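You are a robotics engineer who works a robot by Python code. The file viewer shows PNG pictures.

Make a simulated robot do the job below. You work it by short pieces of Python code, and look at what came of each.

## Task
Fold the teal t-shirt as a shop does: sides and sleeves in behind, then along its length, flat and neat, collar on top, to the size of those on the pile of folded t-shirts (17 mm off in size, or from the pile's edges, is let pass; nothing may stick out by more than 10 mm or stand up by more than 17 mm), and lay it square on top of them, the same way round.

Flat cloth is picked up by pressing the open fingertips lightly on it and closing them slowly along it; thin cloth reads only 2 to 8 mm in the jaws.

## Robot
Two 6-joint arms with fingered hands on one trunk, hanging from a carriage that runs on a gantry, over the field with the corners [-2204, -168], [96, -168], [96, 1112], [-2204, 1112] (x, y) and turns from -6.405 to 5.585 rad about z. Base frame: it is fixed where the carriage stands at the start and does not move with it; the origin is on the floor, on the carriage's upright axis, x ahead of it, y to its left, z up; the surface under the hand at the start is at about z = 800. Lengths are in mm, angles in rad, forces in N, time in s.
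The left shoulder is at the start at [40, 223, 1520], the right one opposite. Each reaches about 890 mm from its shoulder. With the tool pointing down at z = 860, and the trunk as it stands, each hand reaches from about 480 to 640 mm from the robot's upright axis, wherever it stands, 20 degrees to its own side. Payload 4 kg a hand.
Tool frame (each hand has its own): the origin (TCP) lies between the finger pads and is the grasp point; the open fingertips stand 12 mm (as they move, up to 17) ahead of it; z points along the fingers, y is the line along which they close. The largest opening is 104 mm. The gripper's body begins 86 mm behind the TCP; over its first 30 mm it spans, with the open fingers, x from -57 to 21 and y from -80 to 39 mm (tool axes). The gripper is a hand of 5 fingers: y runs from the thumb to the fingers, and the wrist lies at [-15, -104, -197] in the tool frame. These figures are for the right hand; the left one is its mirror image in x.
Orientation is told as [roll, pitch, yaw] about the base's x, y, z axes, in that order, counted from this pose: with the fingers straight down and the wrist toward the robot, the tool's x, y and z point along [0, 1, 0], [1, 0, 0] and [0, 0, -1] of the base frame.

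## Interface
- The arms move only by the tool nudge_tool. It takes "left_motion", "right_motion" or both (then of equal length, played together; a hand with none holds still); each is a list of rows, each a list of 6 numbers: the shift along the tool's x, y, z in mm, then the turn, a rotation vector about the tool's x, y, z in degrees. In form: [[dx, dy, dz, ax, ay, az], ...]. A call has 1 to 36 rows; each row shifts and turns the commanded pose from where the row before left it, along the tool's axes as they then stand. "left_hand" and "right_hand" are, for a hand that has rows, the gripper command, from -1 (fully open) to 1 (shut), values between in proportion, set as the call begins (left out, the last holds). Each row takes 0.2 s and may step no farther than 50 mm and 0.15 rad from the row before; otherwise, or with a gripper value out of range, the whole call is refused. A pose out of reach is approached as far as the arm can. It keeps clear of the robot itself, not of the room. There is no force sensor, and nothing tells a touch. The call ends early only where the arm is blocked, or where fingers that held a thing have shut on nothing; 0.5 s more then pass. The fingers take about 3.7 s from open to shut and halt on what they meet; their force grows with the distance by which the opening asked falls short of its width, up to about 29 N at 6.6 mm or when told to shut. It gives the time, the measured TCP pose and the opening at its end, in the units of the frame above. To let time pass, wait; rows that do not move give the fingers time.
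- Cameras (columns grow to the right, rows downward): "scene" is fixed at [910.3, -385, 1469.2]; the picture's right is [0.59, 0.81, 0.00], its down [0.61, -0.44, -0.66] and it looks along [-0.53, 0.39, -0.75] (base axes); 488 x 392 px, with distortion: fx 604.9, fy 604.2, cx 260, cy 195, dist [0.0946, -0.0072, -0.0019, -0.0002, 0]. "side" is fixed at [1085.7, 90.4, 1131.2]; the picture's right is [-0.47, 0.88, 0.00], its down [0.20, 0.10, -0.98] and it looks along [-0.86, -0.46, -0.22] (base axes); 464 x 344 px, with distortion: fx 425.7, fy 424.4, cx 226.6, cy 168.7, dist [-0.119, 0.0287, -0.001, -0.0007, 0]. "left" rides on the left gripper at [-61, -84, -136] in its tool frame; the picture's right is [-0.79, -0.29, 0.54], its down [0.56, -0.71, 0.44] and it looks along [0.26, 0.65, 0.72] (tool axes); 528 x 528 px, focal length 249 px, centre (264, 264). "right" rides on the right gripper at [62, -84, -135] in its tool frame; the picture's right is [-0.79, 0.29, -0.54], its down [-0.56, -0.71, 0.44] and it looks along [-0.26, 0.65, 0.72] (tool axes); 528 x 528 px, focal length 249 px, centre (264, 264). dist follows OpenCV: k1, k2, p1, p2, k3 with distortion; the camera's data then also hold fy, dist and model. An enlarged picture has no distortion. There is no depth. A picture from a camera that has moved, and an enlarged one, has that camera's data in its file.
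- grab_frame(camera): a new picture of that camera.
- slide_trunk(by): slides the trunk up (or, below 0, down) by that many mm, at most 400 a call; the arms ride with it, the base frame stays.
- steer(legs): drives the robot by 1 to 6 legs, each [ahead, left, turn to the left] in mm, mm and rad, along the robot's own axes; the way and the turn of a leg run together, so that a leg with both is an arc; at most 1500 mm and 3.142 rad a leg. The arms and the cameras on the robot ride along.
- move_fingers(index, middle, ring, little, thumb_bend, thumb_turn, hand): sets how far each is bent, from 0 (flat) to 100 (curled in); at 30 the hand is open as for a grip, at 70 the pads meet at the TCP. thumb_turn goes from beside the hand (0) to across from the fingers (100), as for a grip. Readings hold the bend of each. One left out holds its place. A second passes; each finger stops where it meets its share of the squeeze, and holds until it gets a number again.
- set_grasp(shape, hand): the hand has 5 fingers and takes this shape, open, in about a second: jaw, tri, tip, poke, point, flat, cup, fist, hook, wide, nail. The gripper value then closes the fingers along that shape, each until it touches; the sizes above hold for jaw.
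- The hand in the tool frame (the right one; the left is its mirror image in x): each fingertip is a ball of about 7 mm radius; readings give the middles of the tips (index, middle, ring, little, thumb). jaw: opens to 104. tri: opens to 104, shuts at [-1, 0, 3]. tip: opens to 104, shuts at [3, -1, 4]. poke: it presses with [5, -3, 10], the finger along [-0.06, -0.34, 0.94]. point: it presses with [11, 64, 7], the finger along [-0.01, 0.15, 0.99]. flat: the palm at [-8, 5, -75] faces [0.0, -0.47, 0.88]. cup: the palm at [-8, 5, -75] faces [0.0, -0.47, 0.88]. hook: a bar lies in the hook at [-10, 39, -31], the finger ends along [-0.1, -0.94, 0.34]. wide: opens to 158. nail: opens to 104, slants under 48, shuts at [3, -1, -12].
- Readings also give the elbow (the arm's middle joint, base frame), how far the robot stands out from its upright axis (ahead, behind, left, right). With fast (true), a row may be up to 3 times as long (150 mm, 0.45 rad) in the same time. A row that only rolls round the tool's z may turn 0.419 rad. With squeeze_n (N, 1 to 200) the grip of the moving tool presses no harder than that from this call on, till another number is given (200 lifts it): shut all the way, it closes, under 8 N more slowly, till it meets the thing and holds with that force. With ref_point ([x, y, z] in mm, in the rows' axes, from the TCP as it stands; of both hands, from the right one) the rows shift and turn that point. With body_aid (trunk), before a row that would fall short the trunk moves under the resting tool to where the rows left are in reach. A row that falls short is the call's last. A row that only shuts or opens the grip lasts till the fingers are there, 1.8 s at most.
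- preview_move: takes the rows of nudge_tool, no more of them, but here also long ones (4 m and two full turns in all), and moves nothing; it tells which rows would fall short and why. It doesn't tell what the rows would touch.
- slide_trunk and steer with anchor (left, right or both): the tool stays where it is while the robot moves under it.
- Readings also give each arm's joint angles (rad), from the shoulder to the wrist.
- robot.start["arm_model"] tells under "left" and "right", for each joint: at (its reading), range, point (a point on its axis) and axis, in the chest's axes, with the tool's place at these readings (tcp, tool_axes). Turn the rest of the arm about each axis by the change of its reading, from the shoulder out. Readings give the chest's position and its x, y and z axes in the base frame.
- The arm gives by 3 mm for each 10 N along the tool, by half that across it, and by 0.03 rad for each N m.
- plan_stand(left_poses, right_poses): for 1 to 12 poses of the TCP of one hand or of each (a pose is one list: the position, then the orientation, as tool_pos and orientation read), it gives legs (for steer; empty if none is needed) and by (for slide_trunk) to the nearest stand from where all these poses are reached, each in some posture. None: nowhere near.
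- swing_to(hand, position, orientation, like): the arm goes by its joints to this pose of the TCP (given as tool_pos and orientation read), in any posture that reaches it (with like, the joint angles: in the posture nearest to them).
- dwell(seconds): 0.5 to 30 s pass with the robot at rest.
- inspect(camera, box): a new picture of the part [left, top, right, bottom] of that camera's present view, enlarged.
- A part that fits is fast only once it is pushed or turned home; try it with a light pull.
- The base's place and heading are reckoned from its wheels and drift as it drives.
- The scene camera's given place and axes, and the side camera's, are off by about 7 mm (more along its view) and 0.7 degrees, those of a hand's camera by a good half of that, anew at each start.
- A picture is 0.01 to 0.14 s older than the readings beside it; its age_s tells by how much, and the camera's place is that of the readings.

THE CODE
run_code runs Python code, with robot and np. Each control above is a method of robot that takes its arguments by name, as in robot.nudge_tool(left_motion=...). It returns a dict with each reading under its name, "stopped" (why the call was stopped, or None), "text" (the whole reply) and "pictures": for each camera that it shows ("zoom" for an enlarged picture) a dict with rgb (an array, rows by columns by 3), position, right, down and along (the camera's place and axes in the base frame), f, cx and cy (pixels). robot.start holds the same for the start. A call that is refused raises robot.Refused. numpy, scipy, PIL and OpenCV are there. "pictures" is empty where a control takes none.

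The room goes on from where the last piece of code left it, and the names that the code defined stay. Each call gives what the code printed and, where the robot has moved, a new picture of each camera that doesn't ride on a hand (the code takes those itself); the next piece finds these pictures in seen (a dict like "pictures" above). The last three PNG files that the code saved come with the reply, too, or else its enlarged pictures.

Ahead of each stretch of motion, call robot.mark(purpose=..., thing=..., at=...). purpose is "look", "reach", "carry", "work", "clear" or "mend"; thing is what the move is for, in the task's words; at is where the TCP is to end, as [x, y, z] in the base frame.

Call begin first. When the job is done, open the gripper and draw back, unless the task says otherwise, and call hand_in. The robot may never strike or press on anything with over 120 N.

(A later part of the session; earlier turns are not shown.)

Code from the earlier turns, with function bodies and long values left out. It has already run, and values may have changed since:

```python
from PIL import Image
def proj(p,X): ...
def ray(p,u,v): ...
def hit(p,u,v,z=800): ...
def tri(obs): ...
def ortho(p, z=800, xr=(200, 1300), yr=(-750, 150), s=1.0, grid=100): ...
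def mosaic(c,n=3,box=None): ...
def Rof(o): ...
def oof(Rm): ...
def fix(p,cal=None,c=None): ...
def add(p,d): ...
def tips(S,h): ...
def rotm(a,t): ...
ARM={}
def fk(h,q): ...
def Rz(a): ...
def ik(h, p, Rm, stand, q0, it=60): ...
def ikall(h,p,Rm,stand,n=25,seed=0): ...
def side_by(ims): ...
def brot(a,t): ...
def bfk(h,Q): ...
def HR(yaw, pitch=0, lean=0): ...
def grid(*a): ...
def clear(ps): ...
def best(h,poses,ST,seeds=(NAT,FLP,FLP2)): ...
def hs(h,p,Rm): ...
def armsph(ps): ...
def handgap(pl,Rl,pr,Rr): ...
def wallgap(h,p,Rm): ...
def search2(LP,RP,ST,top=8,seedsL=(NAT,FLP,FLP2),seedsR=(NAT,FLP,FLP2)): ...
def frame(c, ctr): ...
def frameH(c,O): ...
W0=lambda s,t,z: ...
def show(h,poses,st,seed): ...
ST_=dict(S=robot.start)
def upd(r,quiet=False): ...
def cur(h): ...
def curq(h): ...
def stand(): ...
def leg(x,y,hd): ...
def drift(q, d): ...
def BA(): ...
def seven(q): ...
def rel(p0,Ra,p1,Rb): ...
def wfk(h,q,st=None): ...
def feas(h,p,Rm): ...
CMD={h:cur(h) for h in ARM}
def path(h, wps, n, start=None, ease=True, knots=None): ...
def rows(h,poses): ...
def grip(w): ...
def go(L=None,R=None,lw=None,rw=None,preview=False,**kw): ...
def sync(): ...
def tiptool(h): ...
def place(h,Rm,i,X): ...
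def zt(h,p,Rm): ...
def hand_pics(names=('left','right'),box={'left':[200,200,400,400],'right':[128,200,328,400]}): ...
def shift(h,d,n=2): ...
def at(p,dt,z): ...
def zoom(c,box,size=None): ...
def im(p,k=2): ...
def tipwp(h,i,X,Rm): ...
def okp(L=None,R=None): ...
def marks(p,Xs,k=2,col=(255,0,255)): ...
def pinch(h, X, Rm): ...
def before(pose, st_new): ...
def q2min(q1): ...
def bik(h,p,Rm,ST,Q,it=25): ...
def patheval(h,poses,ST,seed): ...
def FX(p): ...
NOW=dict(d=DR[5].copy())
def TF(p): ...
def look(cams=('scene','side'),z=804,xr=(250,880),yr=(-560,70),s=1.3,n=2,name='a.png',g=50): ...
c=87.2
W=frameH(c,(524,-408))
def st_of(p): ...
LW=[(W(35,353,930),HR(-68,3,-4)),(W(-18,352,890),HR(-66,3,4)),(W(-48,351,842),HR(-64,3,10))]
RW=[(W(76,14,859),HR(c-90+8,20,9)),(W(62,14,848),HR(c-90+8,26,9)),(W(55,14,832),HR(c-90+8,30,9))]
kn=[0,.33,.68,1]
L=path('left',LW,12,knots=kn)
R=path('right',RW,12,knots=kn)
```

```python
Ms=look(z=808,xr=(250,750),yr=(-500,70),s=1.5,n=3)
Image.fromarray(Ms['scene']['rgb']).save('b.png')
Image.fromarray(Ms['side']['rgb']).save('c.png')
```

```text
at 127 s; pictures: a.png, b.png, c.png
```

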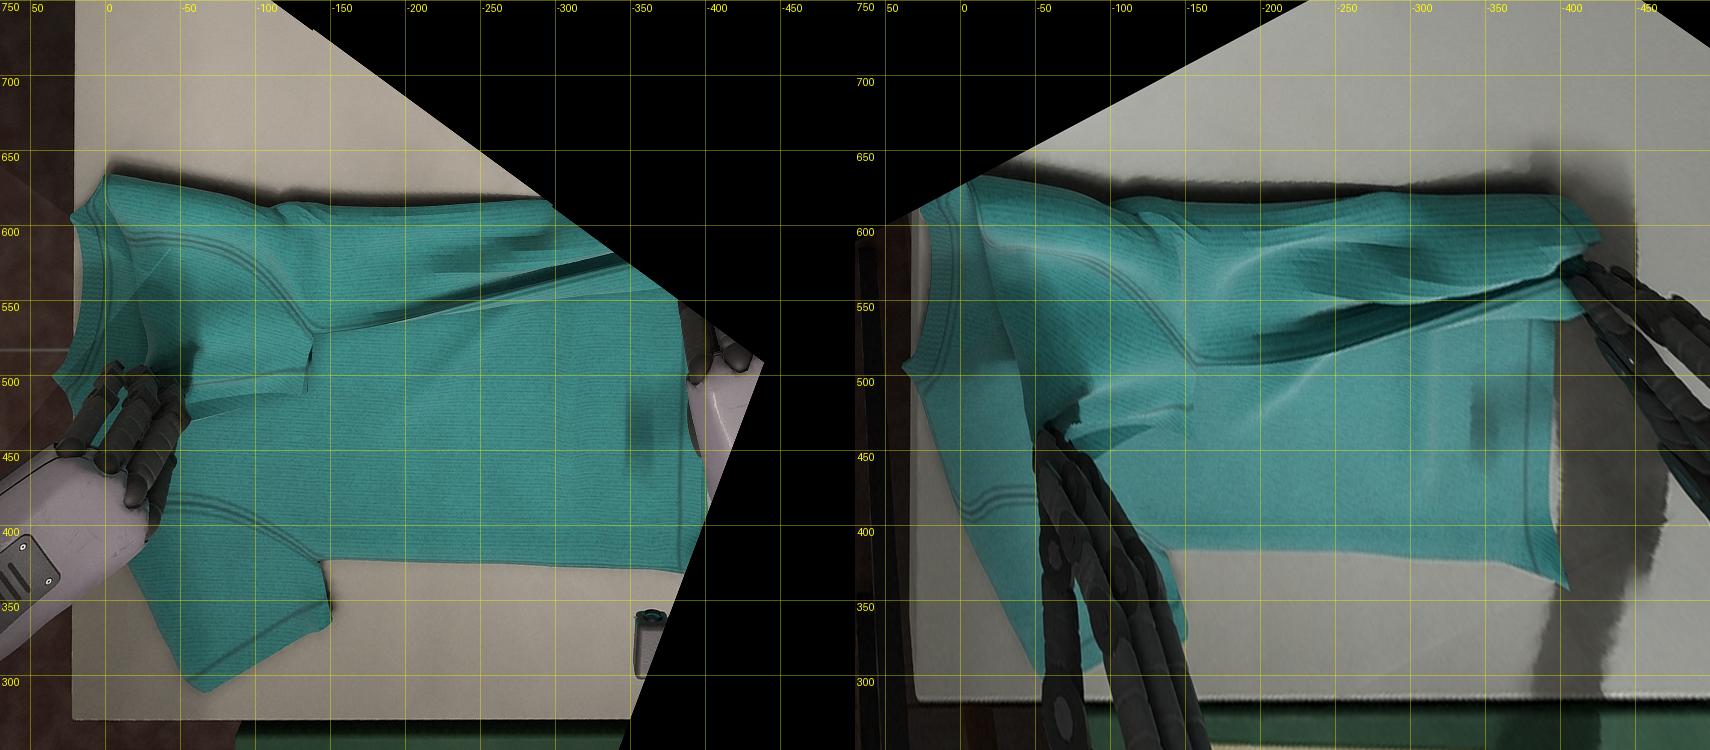

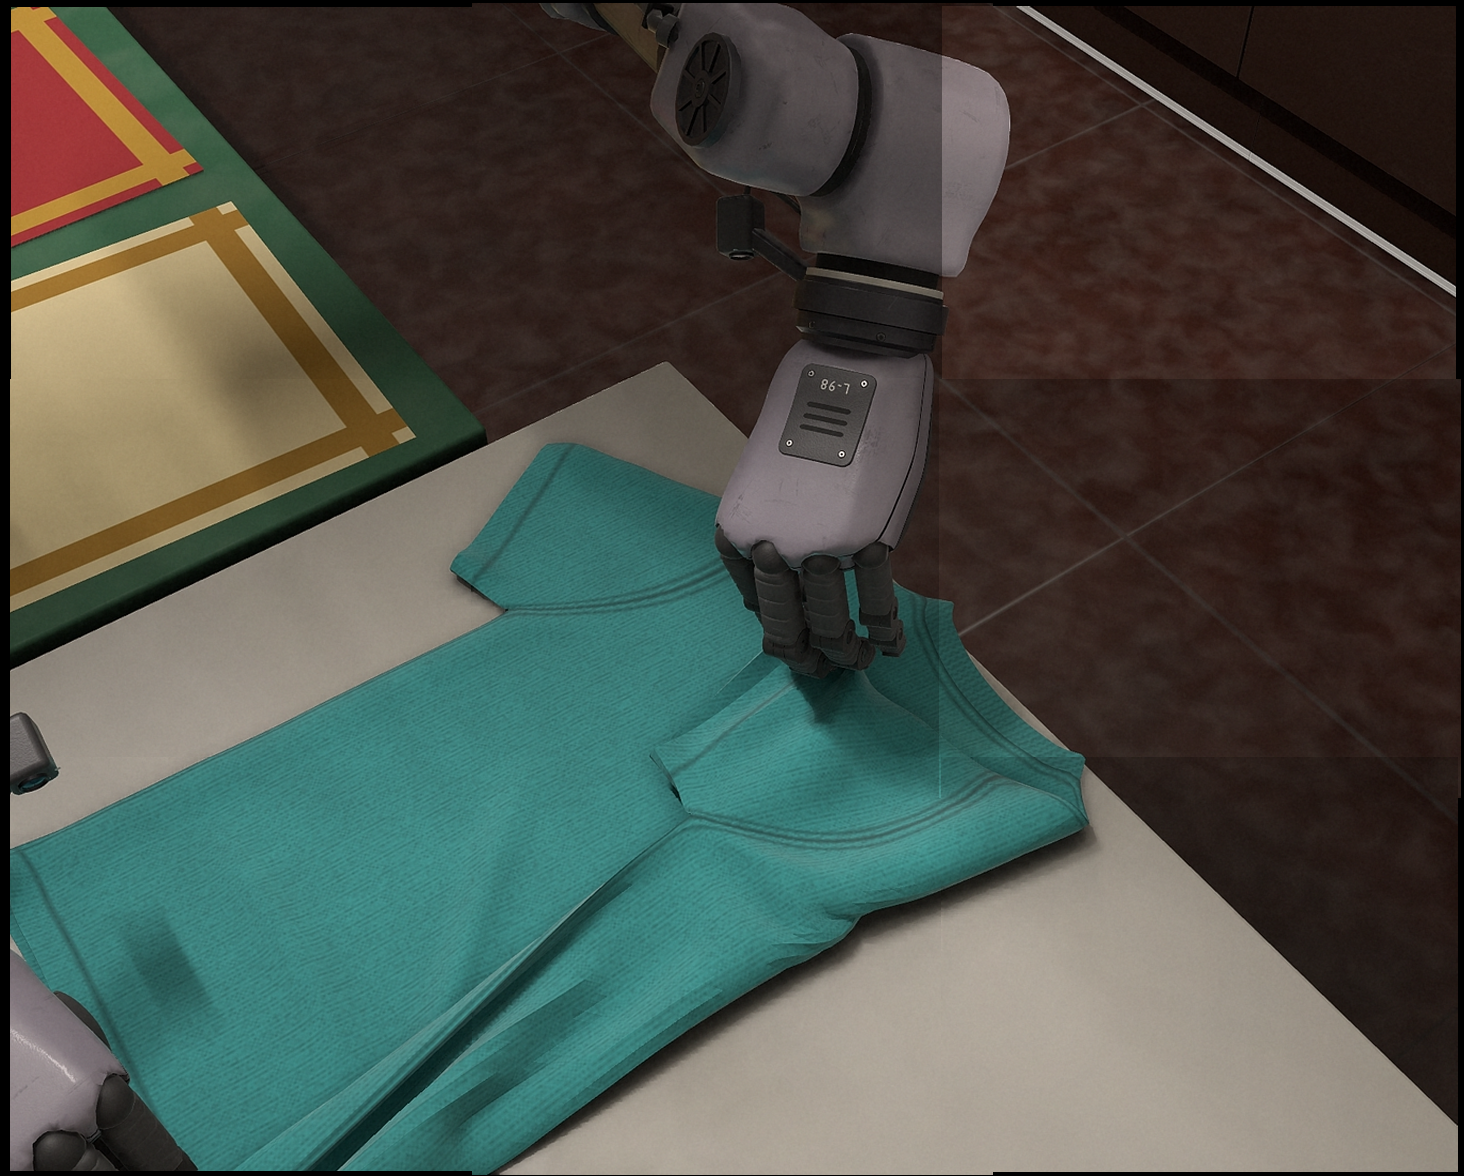

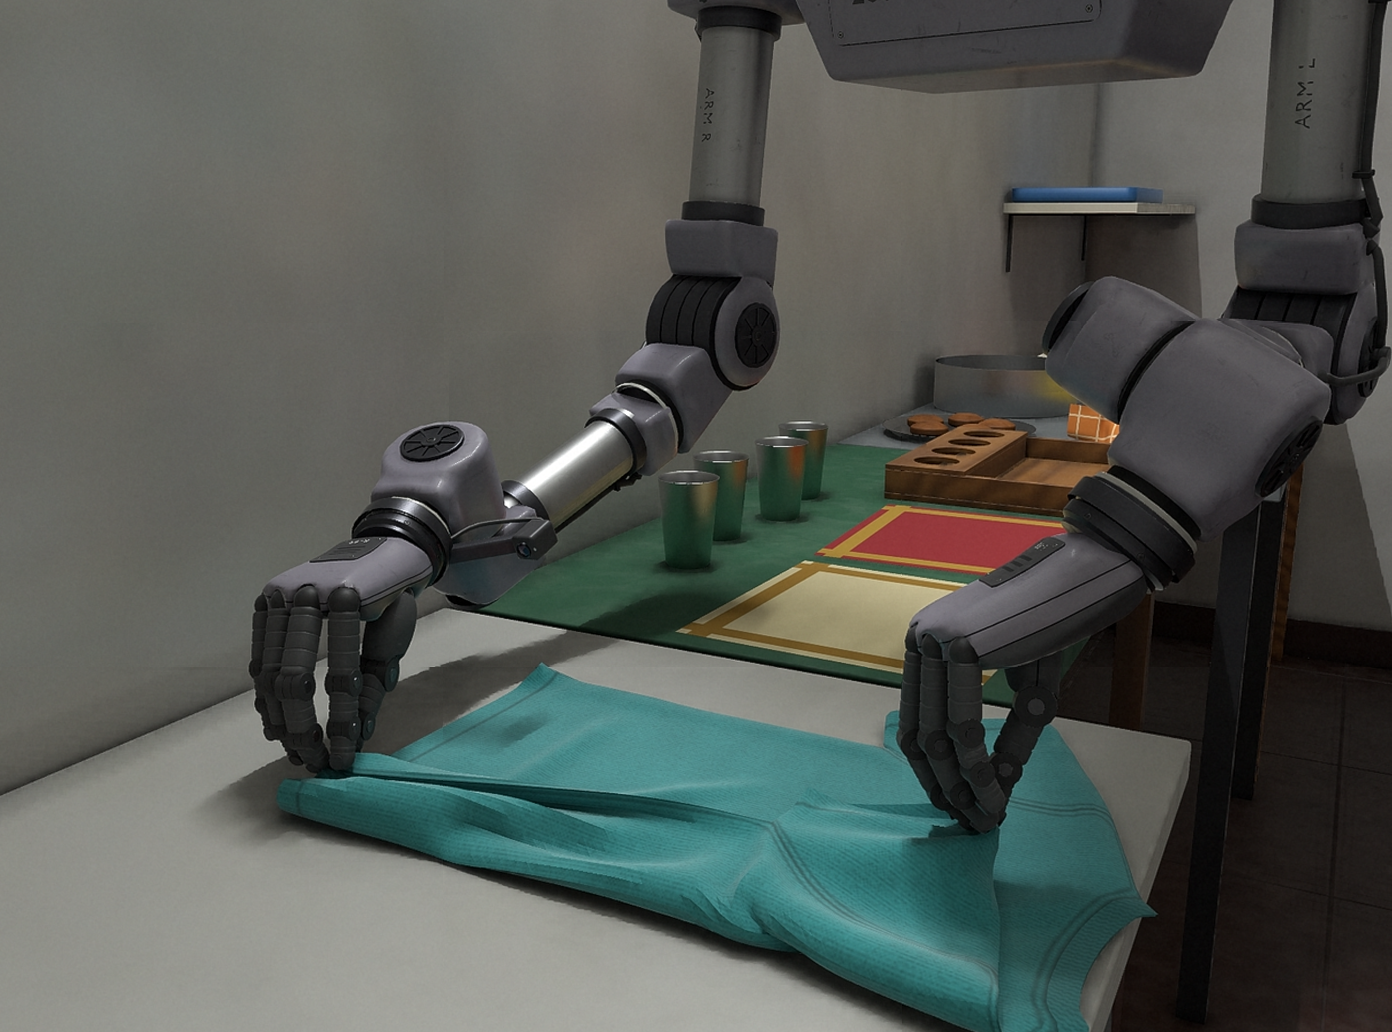

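```python
ims=hand_pics(box={'left':[130,130,450,450],'right':[78,130,398,450]})
side_by(ims).save('a.png')
a=zoom('side',[80,220,200,310]); b=zoom('side',[230,235,390,344])
side_by([Image.fromarray(a['rgb']).resize((960,720),Image.BICUBIC),Image.fromarray(b['rgb']).resize((1056,720),Image.BICUBIC)]).save('b.png')
S=ST_['S']
for h in ARM: print(h,[st_of(p) for p in tips(S,h)])
```

```text
left [array([-49. , 344.4, 836.4]), array([-36.2, 353.4, 839. ]), array([-24.2, 363.9, 845.7]), array([-11.5, 370.8, 862.2]), array([-49.8, 359. , 838.6])]
right [array([ 58. ,  21.7, 829.8]), array([ 63.4,   5.7, 828.2]), array([ 60.4, -11.6, 827.4]), array([ 59.5, -30.4, 836.6]), array([ 48.8,  11.9, 823.1])]
at 127 s; pictures: a.png
```

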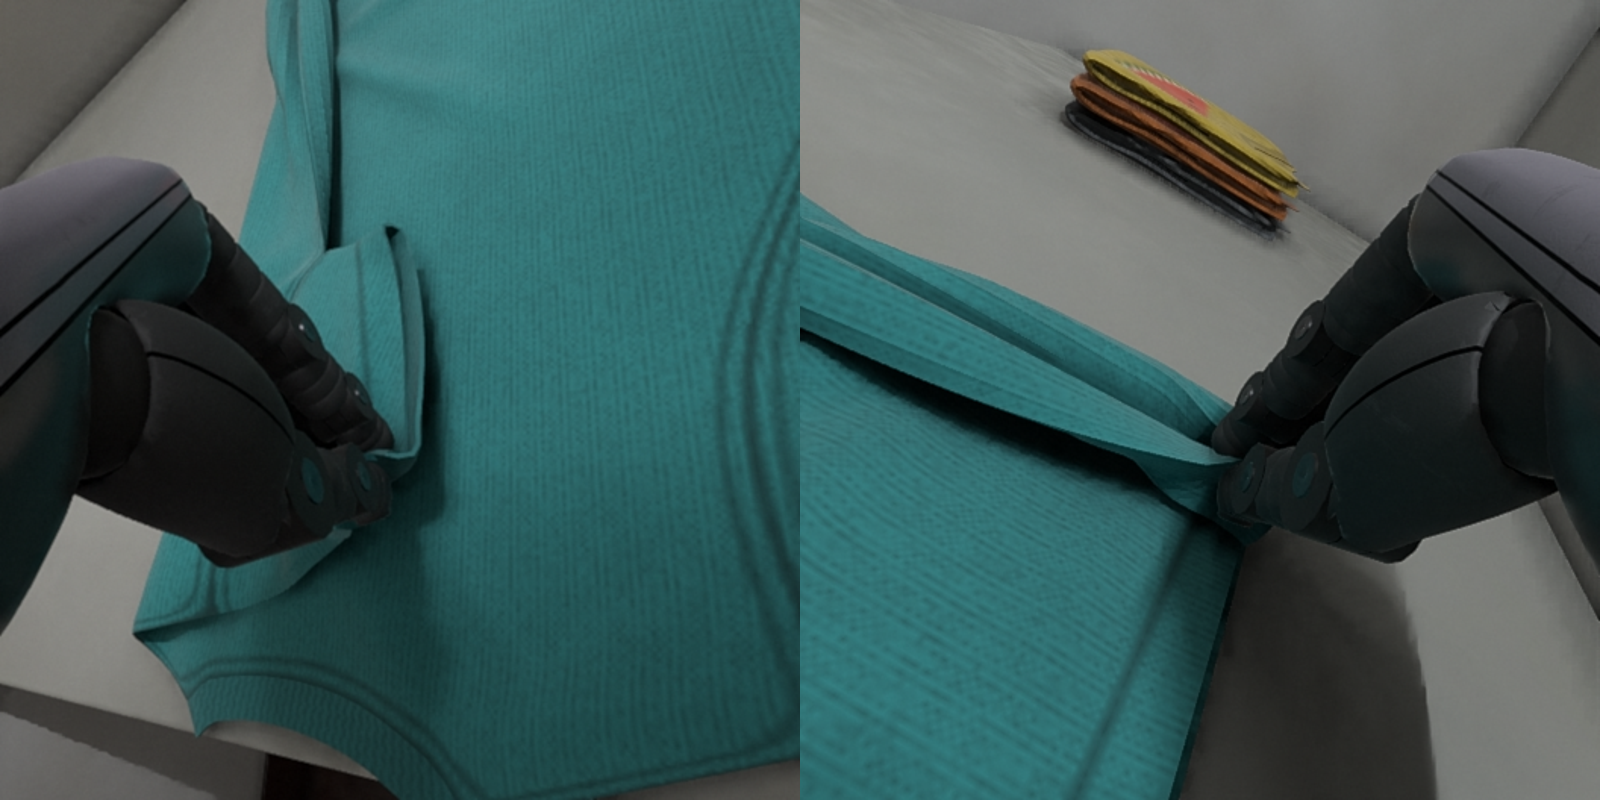

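```python
sc,sd=TF(Ms['scene']),TF(Ms['side'])
for n,a,b in [('armpit',(688,815),(778,823)),('cuff',(652,755),(805,797)),('shoulder',(993,772),(997,975)),('near collar tip',(951,602),(1156,914)),('near armpit',(509,610),(884,745))]:
    try:
        r=tri((sc,*a),(sd,*b))
    except Exception as e:
        r=tri([(sc,*a),(sd,*b)])
    print(n,r, st_of(r[0] if isinstance(r,tuple) else r))
for n,a,z in [('far collar tip',(1083,755),806),('fold top',(1088,826),806),('f1',(960,872),806),('f2',(860,912),806),('f3',(800,962),806),('f4',(650,1060),806),('f5',(490,1165),806),('near tip',(570,444),803),('near cuff',(452,572),803),('near armpit',(509,610),803),('near hem',(12,850),803)]:
    print(n,st_of(hit(sc,*a,z)))
```

```text
armpit (array([ 534.026, -143.582,  822.847]), array([1., 1.])) [ -2.9 264.6 822.8]
cuff (array([ 501.261, -140.627,  825.117]), array([0.7, 0.7])) [-35.8 265.9 825.1]
shoulder (array([587.965, -15.248, 807.161]), array([0.6, 0.6])) [ 44.7 395.4 807.2]
near collar tip (array([495.647,  37.938, 802.765]), array([0.3, 0.3])) [-50.1 444.  802.8]
near armpit (array([ 373.73 , -140.045,  805.124]), array([0.3, 0.3])) [-163.2  260.3  805.1]
far collar tip [ 58.6 436.6 806. ]
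fold top [ 89.7 413.5 806. ]
f1 [ 77.6 351.9 806. ]
f2 [ 70.2 304.3 806. ]
f3 [ 76.1 269.7 806. ]
f4 [ 79.8 195.  806. ]
f5 [ 83.6 121.6 806. ]
near tip [-250.5  342.6  803. ]
near cuff [-202.4  248.8  803. ]
near armpit [-164.6  260.7  803. ]
near hem [-160.4   14.5  803. ]
at 127 s; pictures: none, as the robot has not moved
```

```python
RL=HR(-64,3,10); RR=HR(c-82,24,9)
L=path('left',[(W(-43,342,838),RL),(W(-43,341,824),RL)],7)
R=path('right',[(W(55,16,830),HR(c-82,27,9)),(W(52,16,824),RR)],7)
if okp(L,R):
    robot.mark(purpose='work',thing='teal t-shirt: lay the far side and sleeve on its back',at=list(L[-1][0]))
    go(L,R)
Ms=look(z=808,xr=(250,750),yr=(-500,70),s=1.5,n=3)
Image.fromarray(Ms['side']['rgb']).crop((150,550,1250,1032)).save('c.png')
```

```text
t 128.3 stopped None base [87.7, -162.4, -0.233] chest [91.5, -162.1, 1374.5] hd -13.21
  left [499.0, -65.1, 823.8] [ 10.   -3.1 -64.2] w 0.0 q [-0.28 -0.05  1.97  0.43 -1.15 -1.04]
  right [577.9, -394.8, 823.8] [  9.1 -24.4   4.9] w 0.0 q [ 0.01  0.04  1.23 -1.98  0.46  1.99]
   left meas-cmd [ 1.3  0.2 -0.2] [-0.1 -0.1 -0.2] tips [[496.7, -71.7, 818.6], [510.0, -63.3, 821.2], [522.4, -53.4, 827.9], [496.5, -57.1, 820.8]]
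   right meas-cmd [ 1.2 -0.2 -0.2] [ 0.1 -0.4 -0.3] tips [[581.2, -387.5, 822.0], [585.5, -403.7, 820.1], [581.5, -420.8, 819.7], [570.9, -396.8, 816.4]]
at 129 s; pictures: scene, side, a.png, c.png
```

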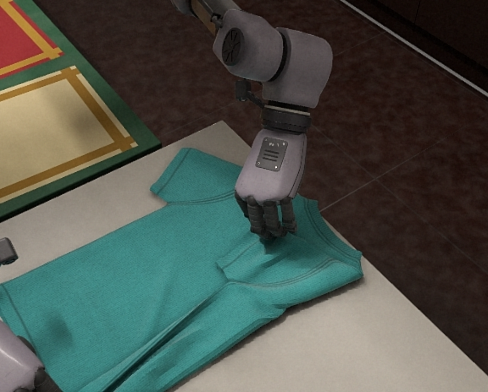

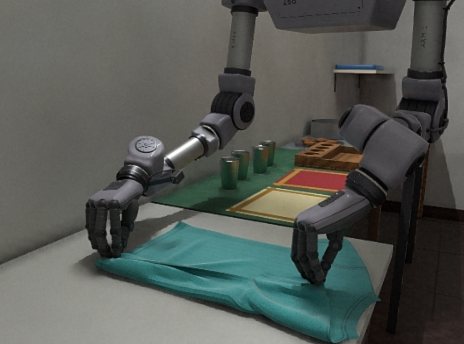

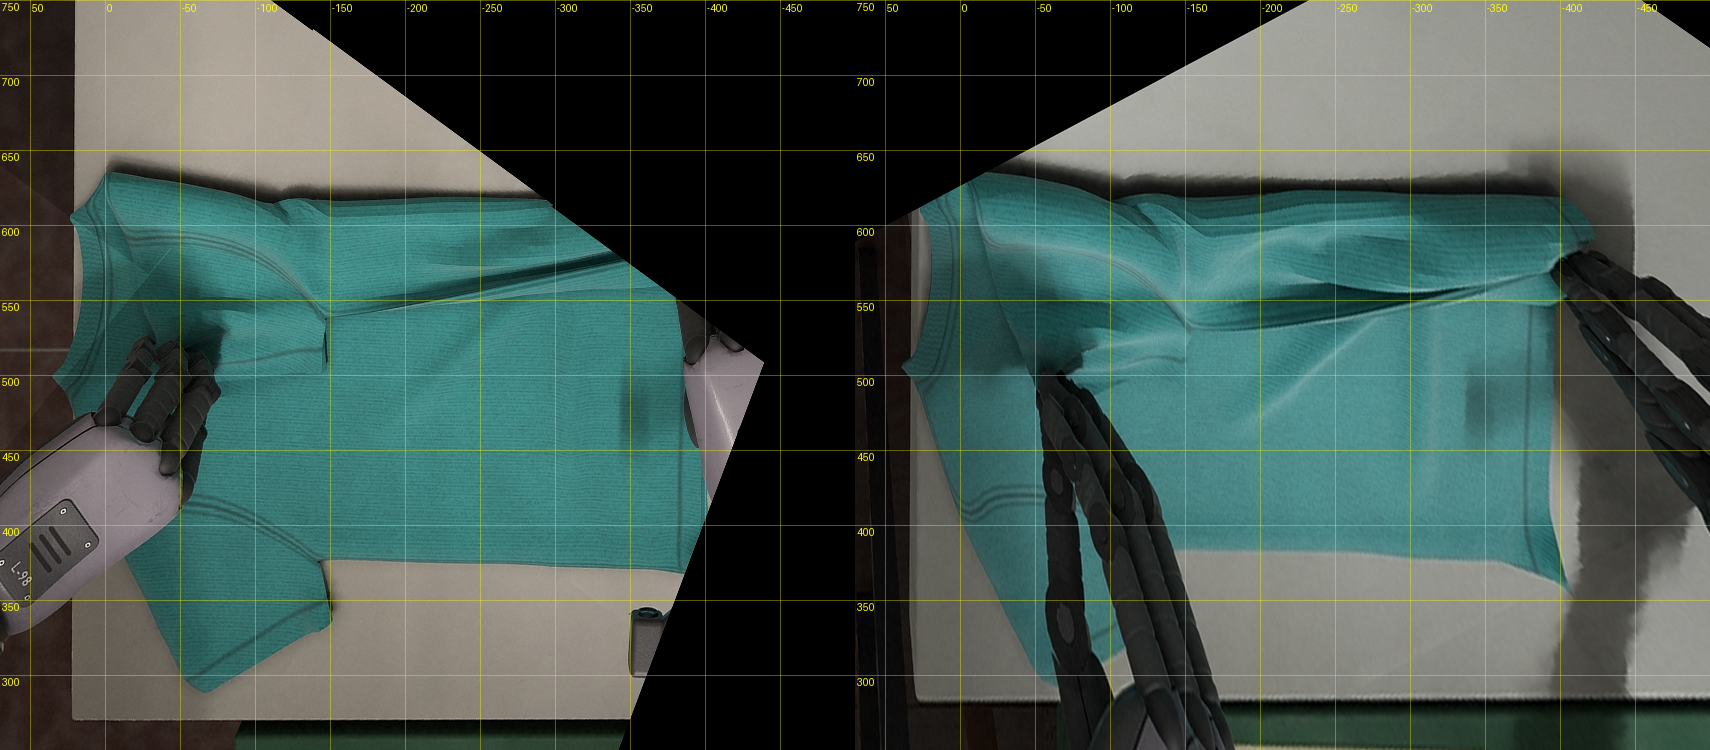

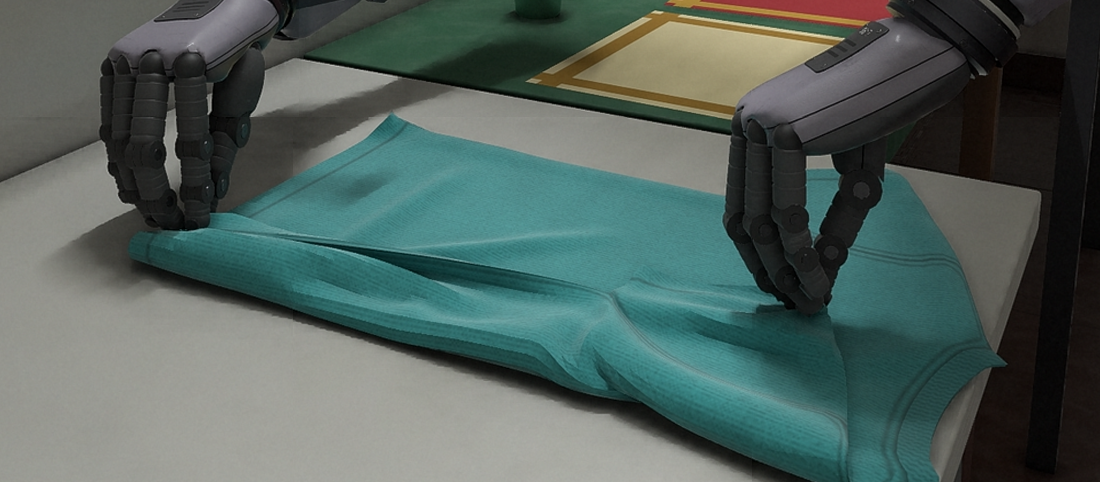

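```python
pl,Rl=CMD['left']; pr,Rr=CMD['right']
n=18
L=[];R=[]
for i in range(1,n+1):
    t=i*0.2
    zl=0.25*i if i<=10 else 2.5+ (i-10)**1.5*1.6
    L.append((pl+[0,0,zl],Rl))
    zr=1.15*i if i<=10 else 11.5+1.15*(i-10)+(i-10)**1.5*1.4
    R.append((pr+np.array([-0.5*i,0,zr]),Rr))
if okp(L,R):
    robot.mark(purpose='clear',thing='teal t-shirt: let go of the far side',at=list(L[-1][0]))
    go(L,R,lw=104,rw=104)
Ms=look(z=808,xr=(250,750),yr=(-500,70),s=1.5,n=3)
Image.fromarray(Ms['side']['rgb']).crop((150,550,1250,1032)).save('c.png')
side_by(hand_pics(box={'left':[100,60,500,460],'right':[28,60,428,460]})).save('d.png')
```

```text
t 132.7 stopped None base [87.7, -162.4, -0.233] chest [91.4, -162.2, 1374.4] hd -13.21
  left [497.3, -65.4, 861.7] [ 10.   -3.1 -64.2] w 98.6 q [-0.28 -0.07  2.09  0.4  -1.26 -1.  ]
  right [567.5, -395.4, 874.8] [  8.9 -24.1   5.2] w 103.7 q [-0.04  0.09  1.48 -2.23  0.58  2.34]
   left meas-cmd [-0.4 -0.1 -1. ] [-0.1 -0.1 -0.2] tips [[513.7, -122.0, 859.1], [532.8, -113.7, 862.9], [550.9, -105.5, 870.2], [471.2, -11.1, 857.1]]
   right meas-cmd [-0.2 -0.8 -1.6] [-0.1 -0.1 -0. ] tips [[619.9, -378.9, 896.8], [624.3, -399.8, 894.1], [626.0, -420.7, 893.5], [513.8, -399.6, 849.2]]
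at 133 s; pictures: scene, side, a.png, c.png, d.png
```

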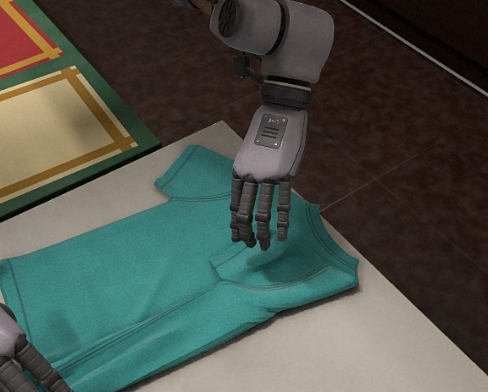

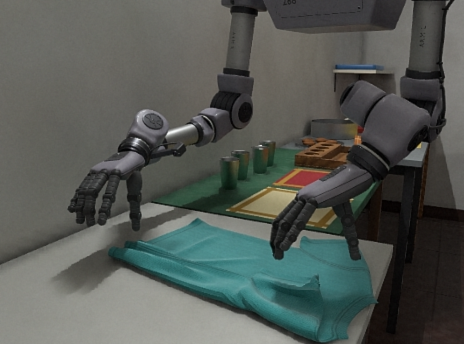

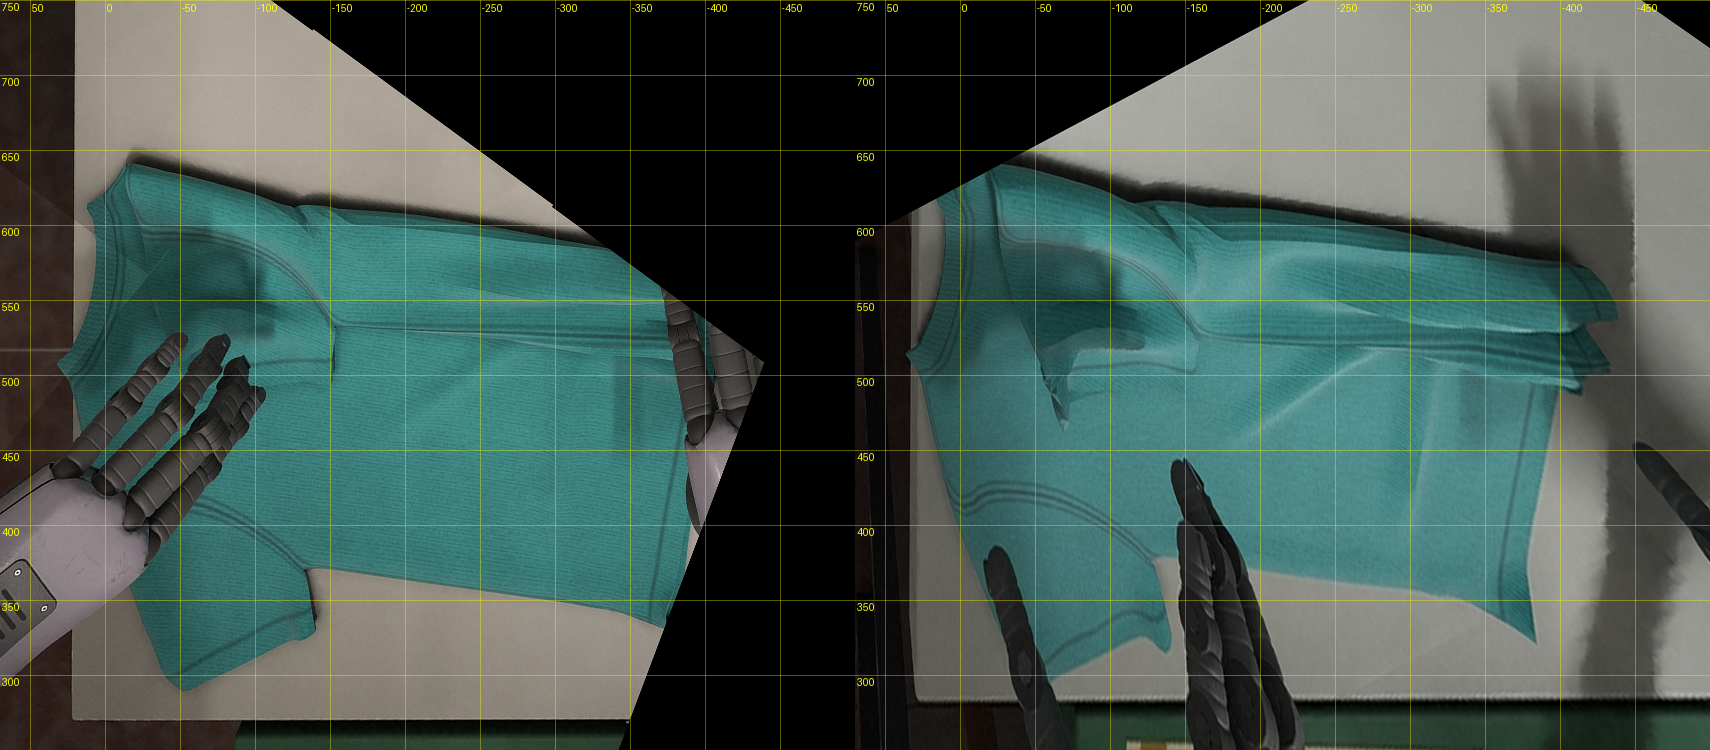

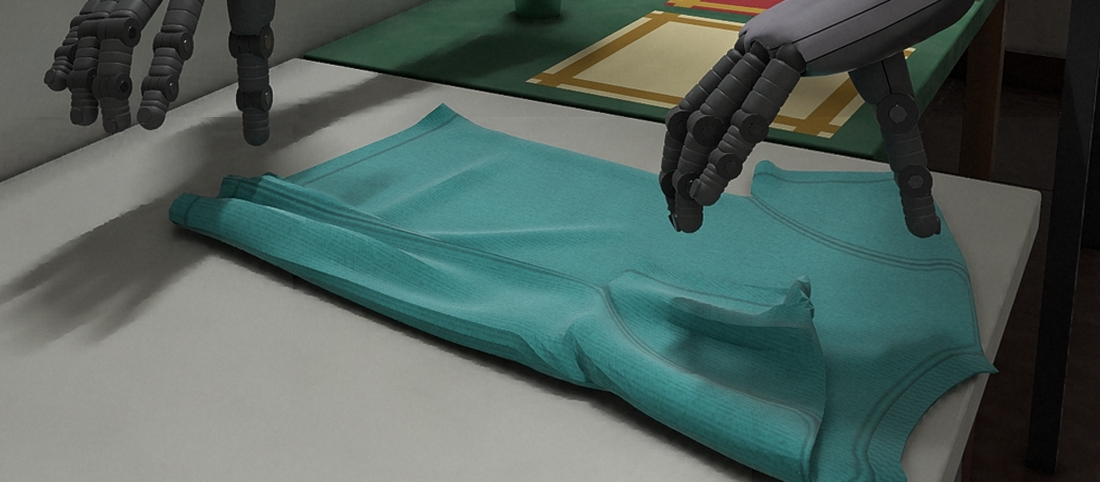

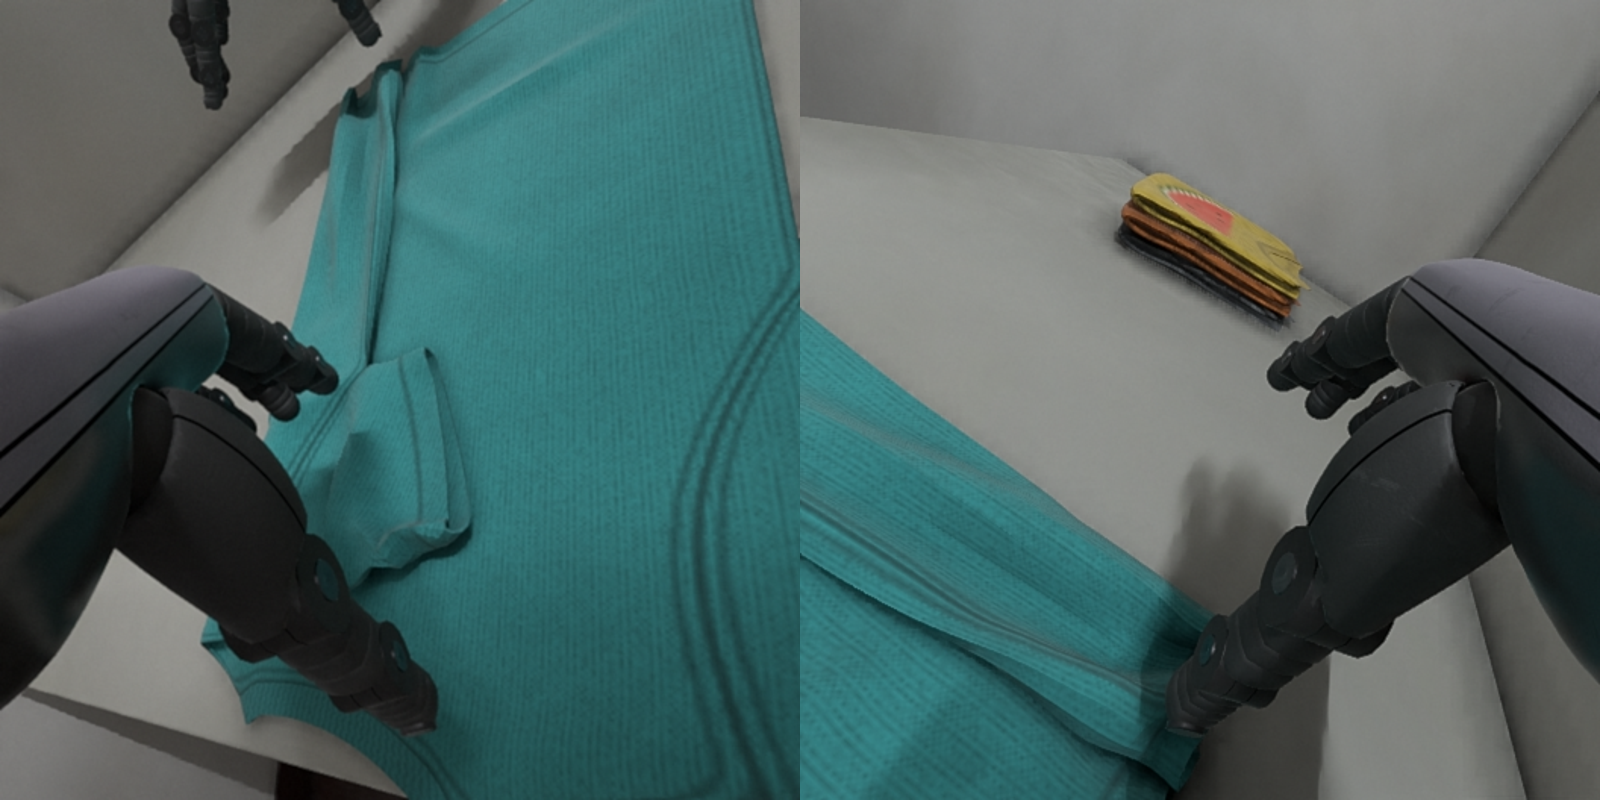

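```python
def zi(c,box,w=800):
    p=zoom(c,box); I=Image.fromarray(p['rgb']); return I.resize((w,int(w*I.height/I.width)),Image.BICUBIC),p
a,pa=zi('side',[100,228,180,288],900); b,pb=zi('side',[240,250,340,325],900)
side_by([a,b]).save('a.png')
a,_=zi('left',[240,60,340,160],800); b,_=zi('left',[240,220,360,340+20],686)
side_by([a,b]).save('b.png')
a,_=zi('scene',[0,260,240,392],1200); b,_=zi('right',[0,250,300,528],712)
side_by([a,b]).save('c.png')
```

```text
at 133 s; pictures: a.png, b.png, c.png
```

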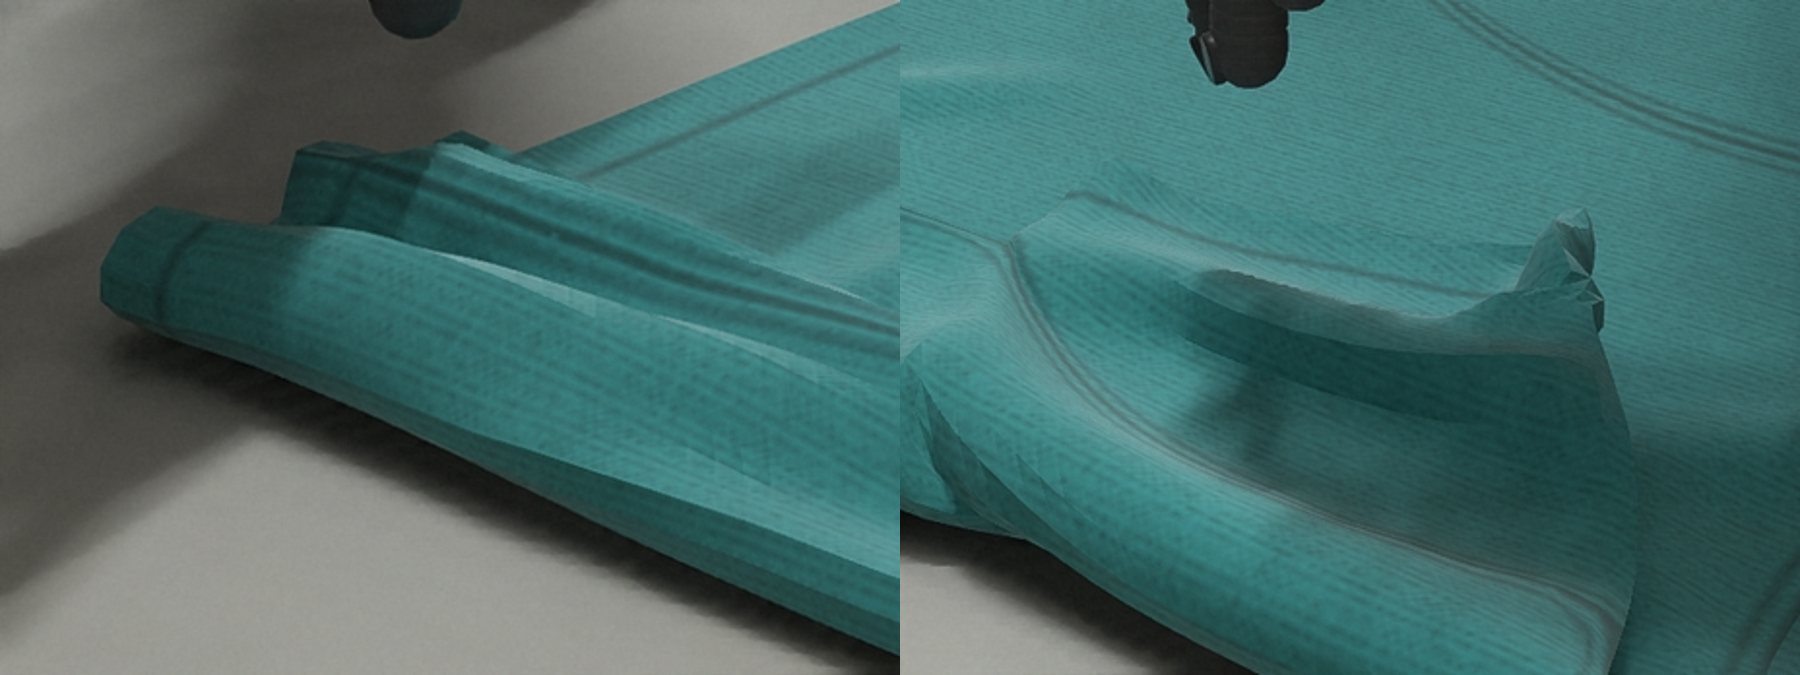

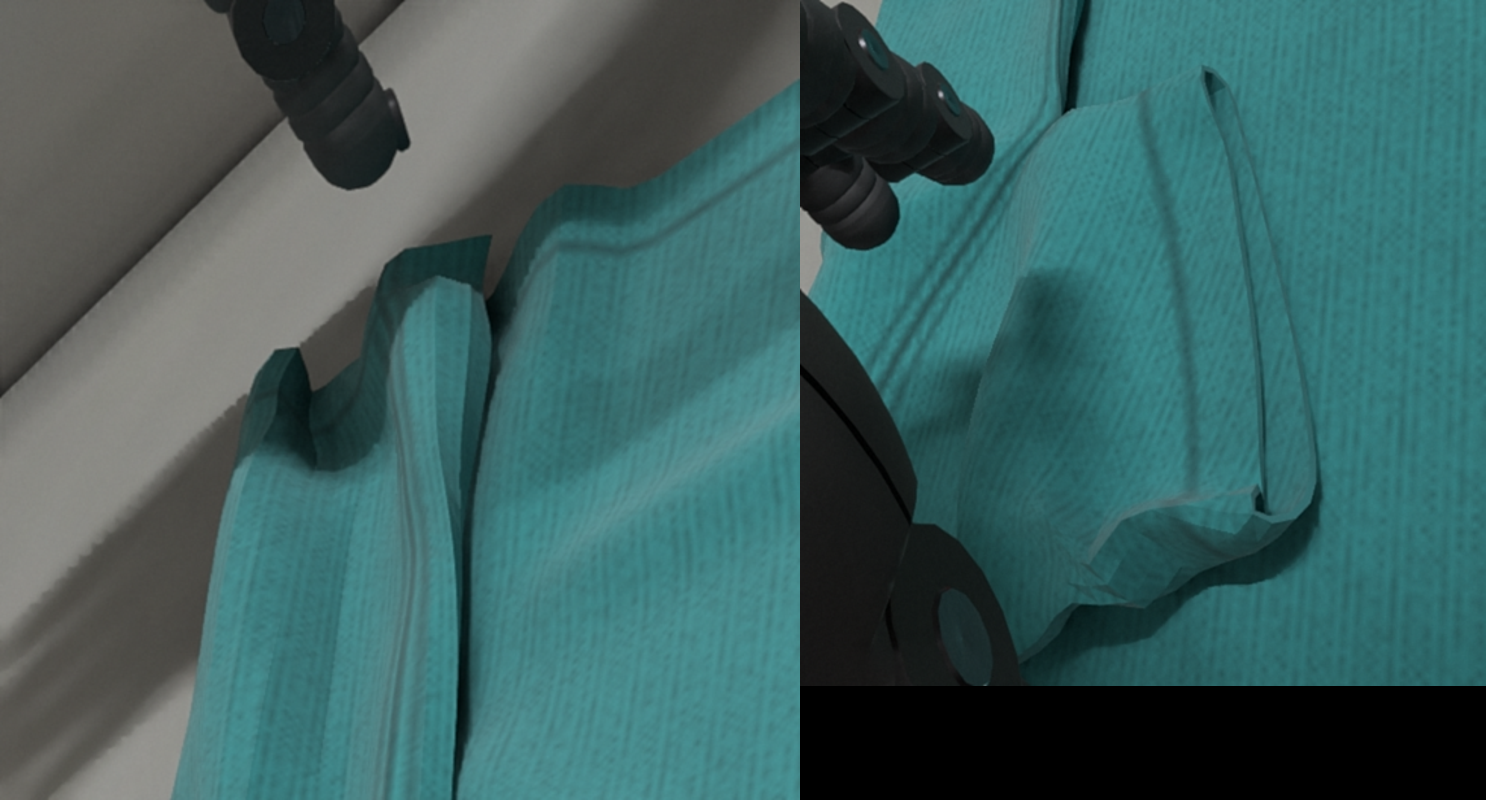

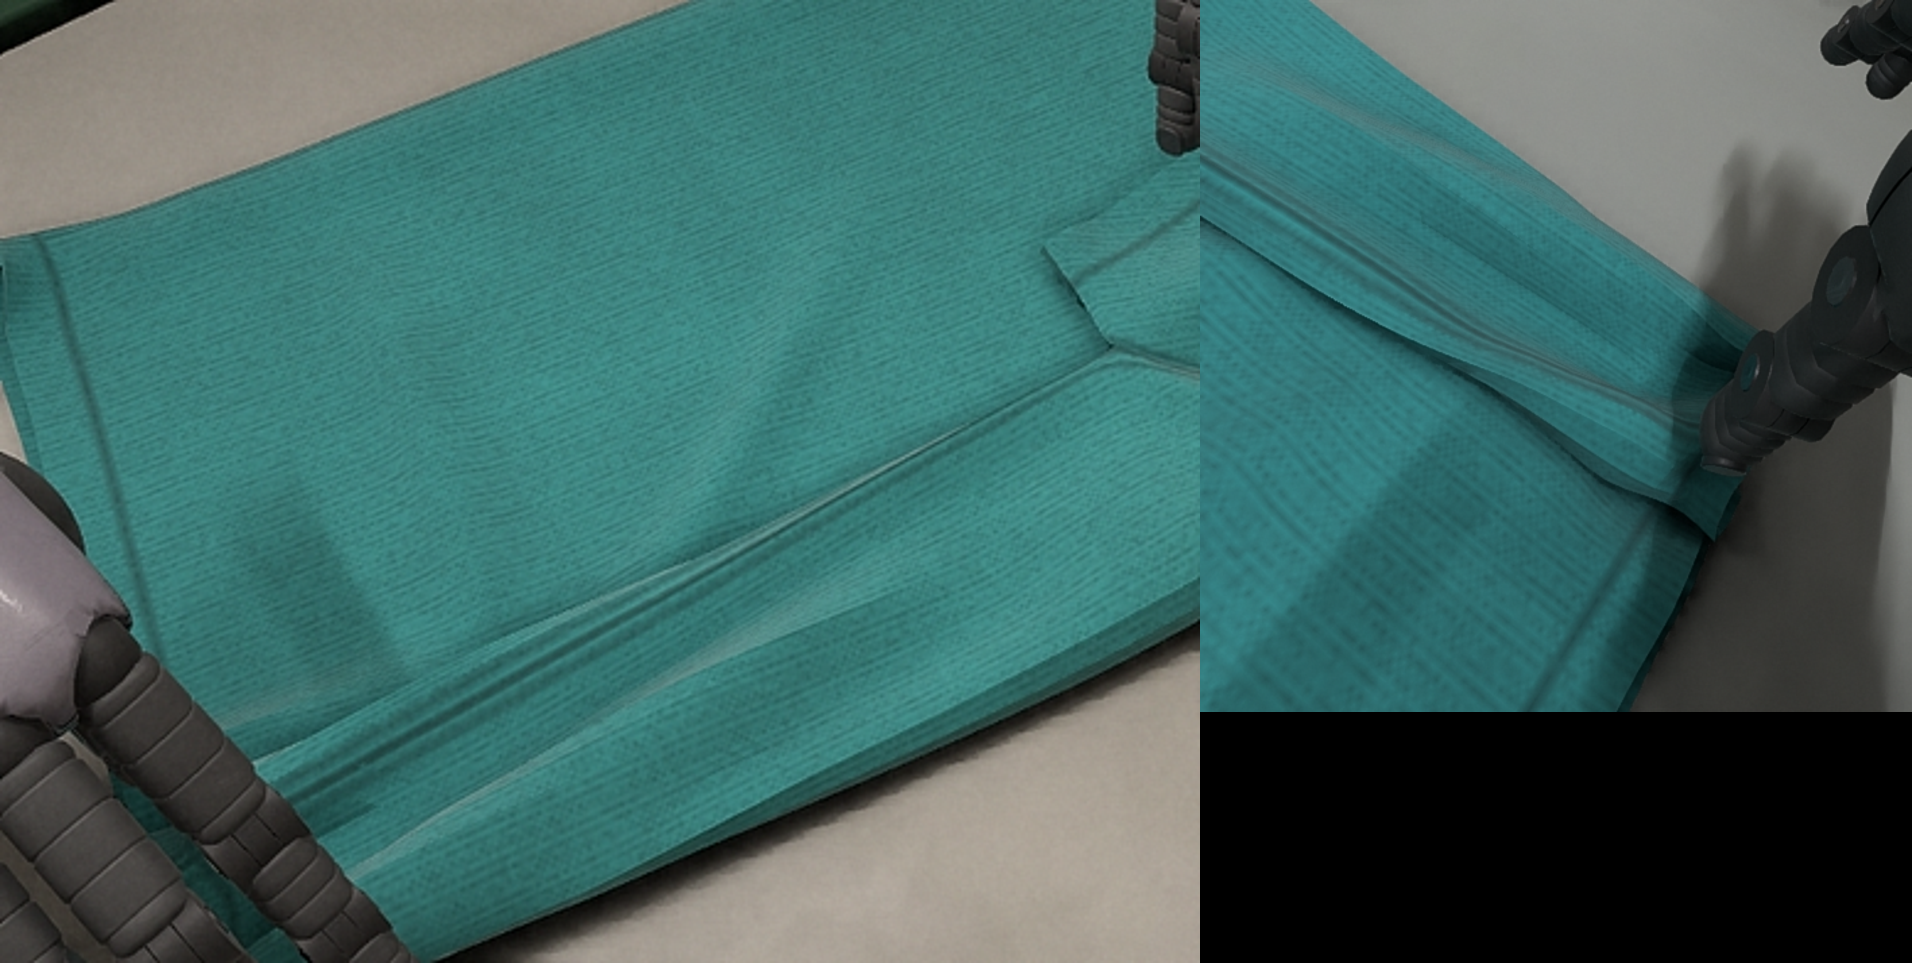

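```python
def zc(c,box,w):
    p=zoom(c,box); q=TF(p); k=w/p['rgb'].shape[1]; q=dict(q)
    q['rgb']=np.array(Image.fromarray(p['rgb']).resize((w,int(round(p['rgb'].shape[0]*k))),Image.BICUBIC)); q['f']=q['f']*k; q['cx']=q['cx']*k; q['cy']=q['cy']*k
    return q
A=zc('side',[100,228,180,288],900); B=zc('left',[240,60,340,160],800)
A2=zc('side',[240,250,340,325],900); B2=zc('left',[240,220,360,360],686)
for n,a,b in [('roll top',(155,208),(290,349)),('roll out',(116,230),(272,352)),('ridge top',(297,150),(385,265)),('ridge2',(325,142),(410,248)),('tail',(460,132),(490,236)),('inner ridge',(442,142),(440,277))]:
    X,r=tri([(A,*a),(B,*b)]); print(n,X.round(1),r)
for n,a,b in [('tip',(680,210),(455,487)),('cuff',(210,158),(404,68)),('armpit',(112,240),(275,110))]:
    X,r=tri([(A2,*a),(B2,*b)]); print(n,X.round(1),r)
sc=TF(Ms['scene']); sd=TF(Ms['side'])
Image.fromarray(Ms['scene']['rgb']).save('b.png')
side_by([ortho(TF(robot_p),808,(250,750),(-500,70),1.5,50) for robot_p in [dict(robot.grab_frame(camera=h)['pictures'][h],cam=h) for h in ('left','right')]]).save('a.png')
```

```text
roll top [ 554.1 -422.9  817.8] [0.3 0.3]
roll out [ 559.4 -427.1  816.5] [1.7 1.7]
ridge top [ 527.7 -415.4  820.4] [0.9 0.9]
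ridge2 [ 522.  -414.2  820.1] [1. 1.]
tail [ 504.9 -399.   818.7] [1. 1.]
inner ridge [ 514.2 -395.1  820.9] [0.8 0.8]
tip [482.5 -67.2 818.7] [2.9 2.9]
cuff [ 493.9 -153.7  813.6] [1.6 1.6]
armpit [ 528.4 -158.4  811. ] [1.4 1.4]
at 133 s; pictures: b.png, a.png
```

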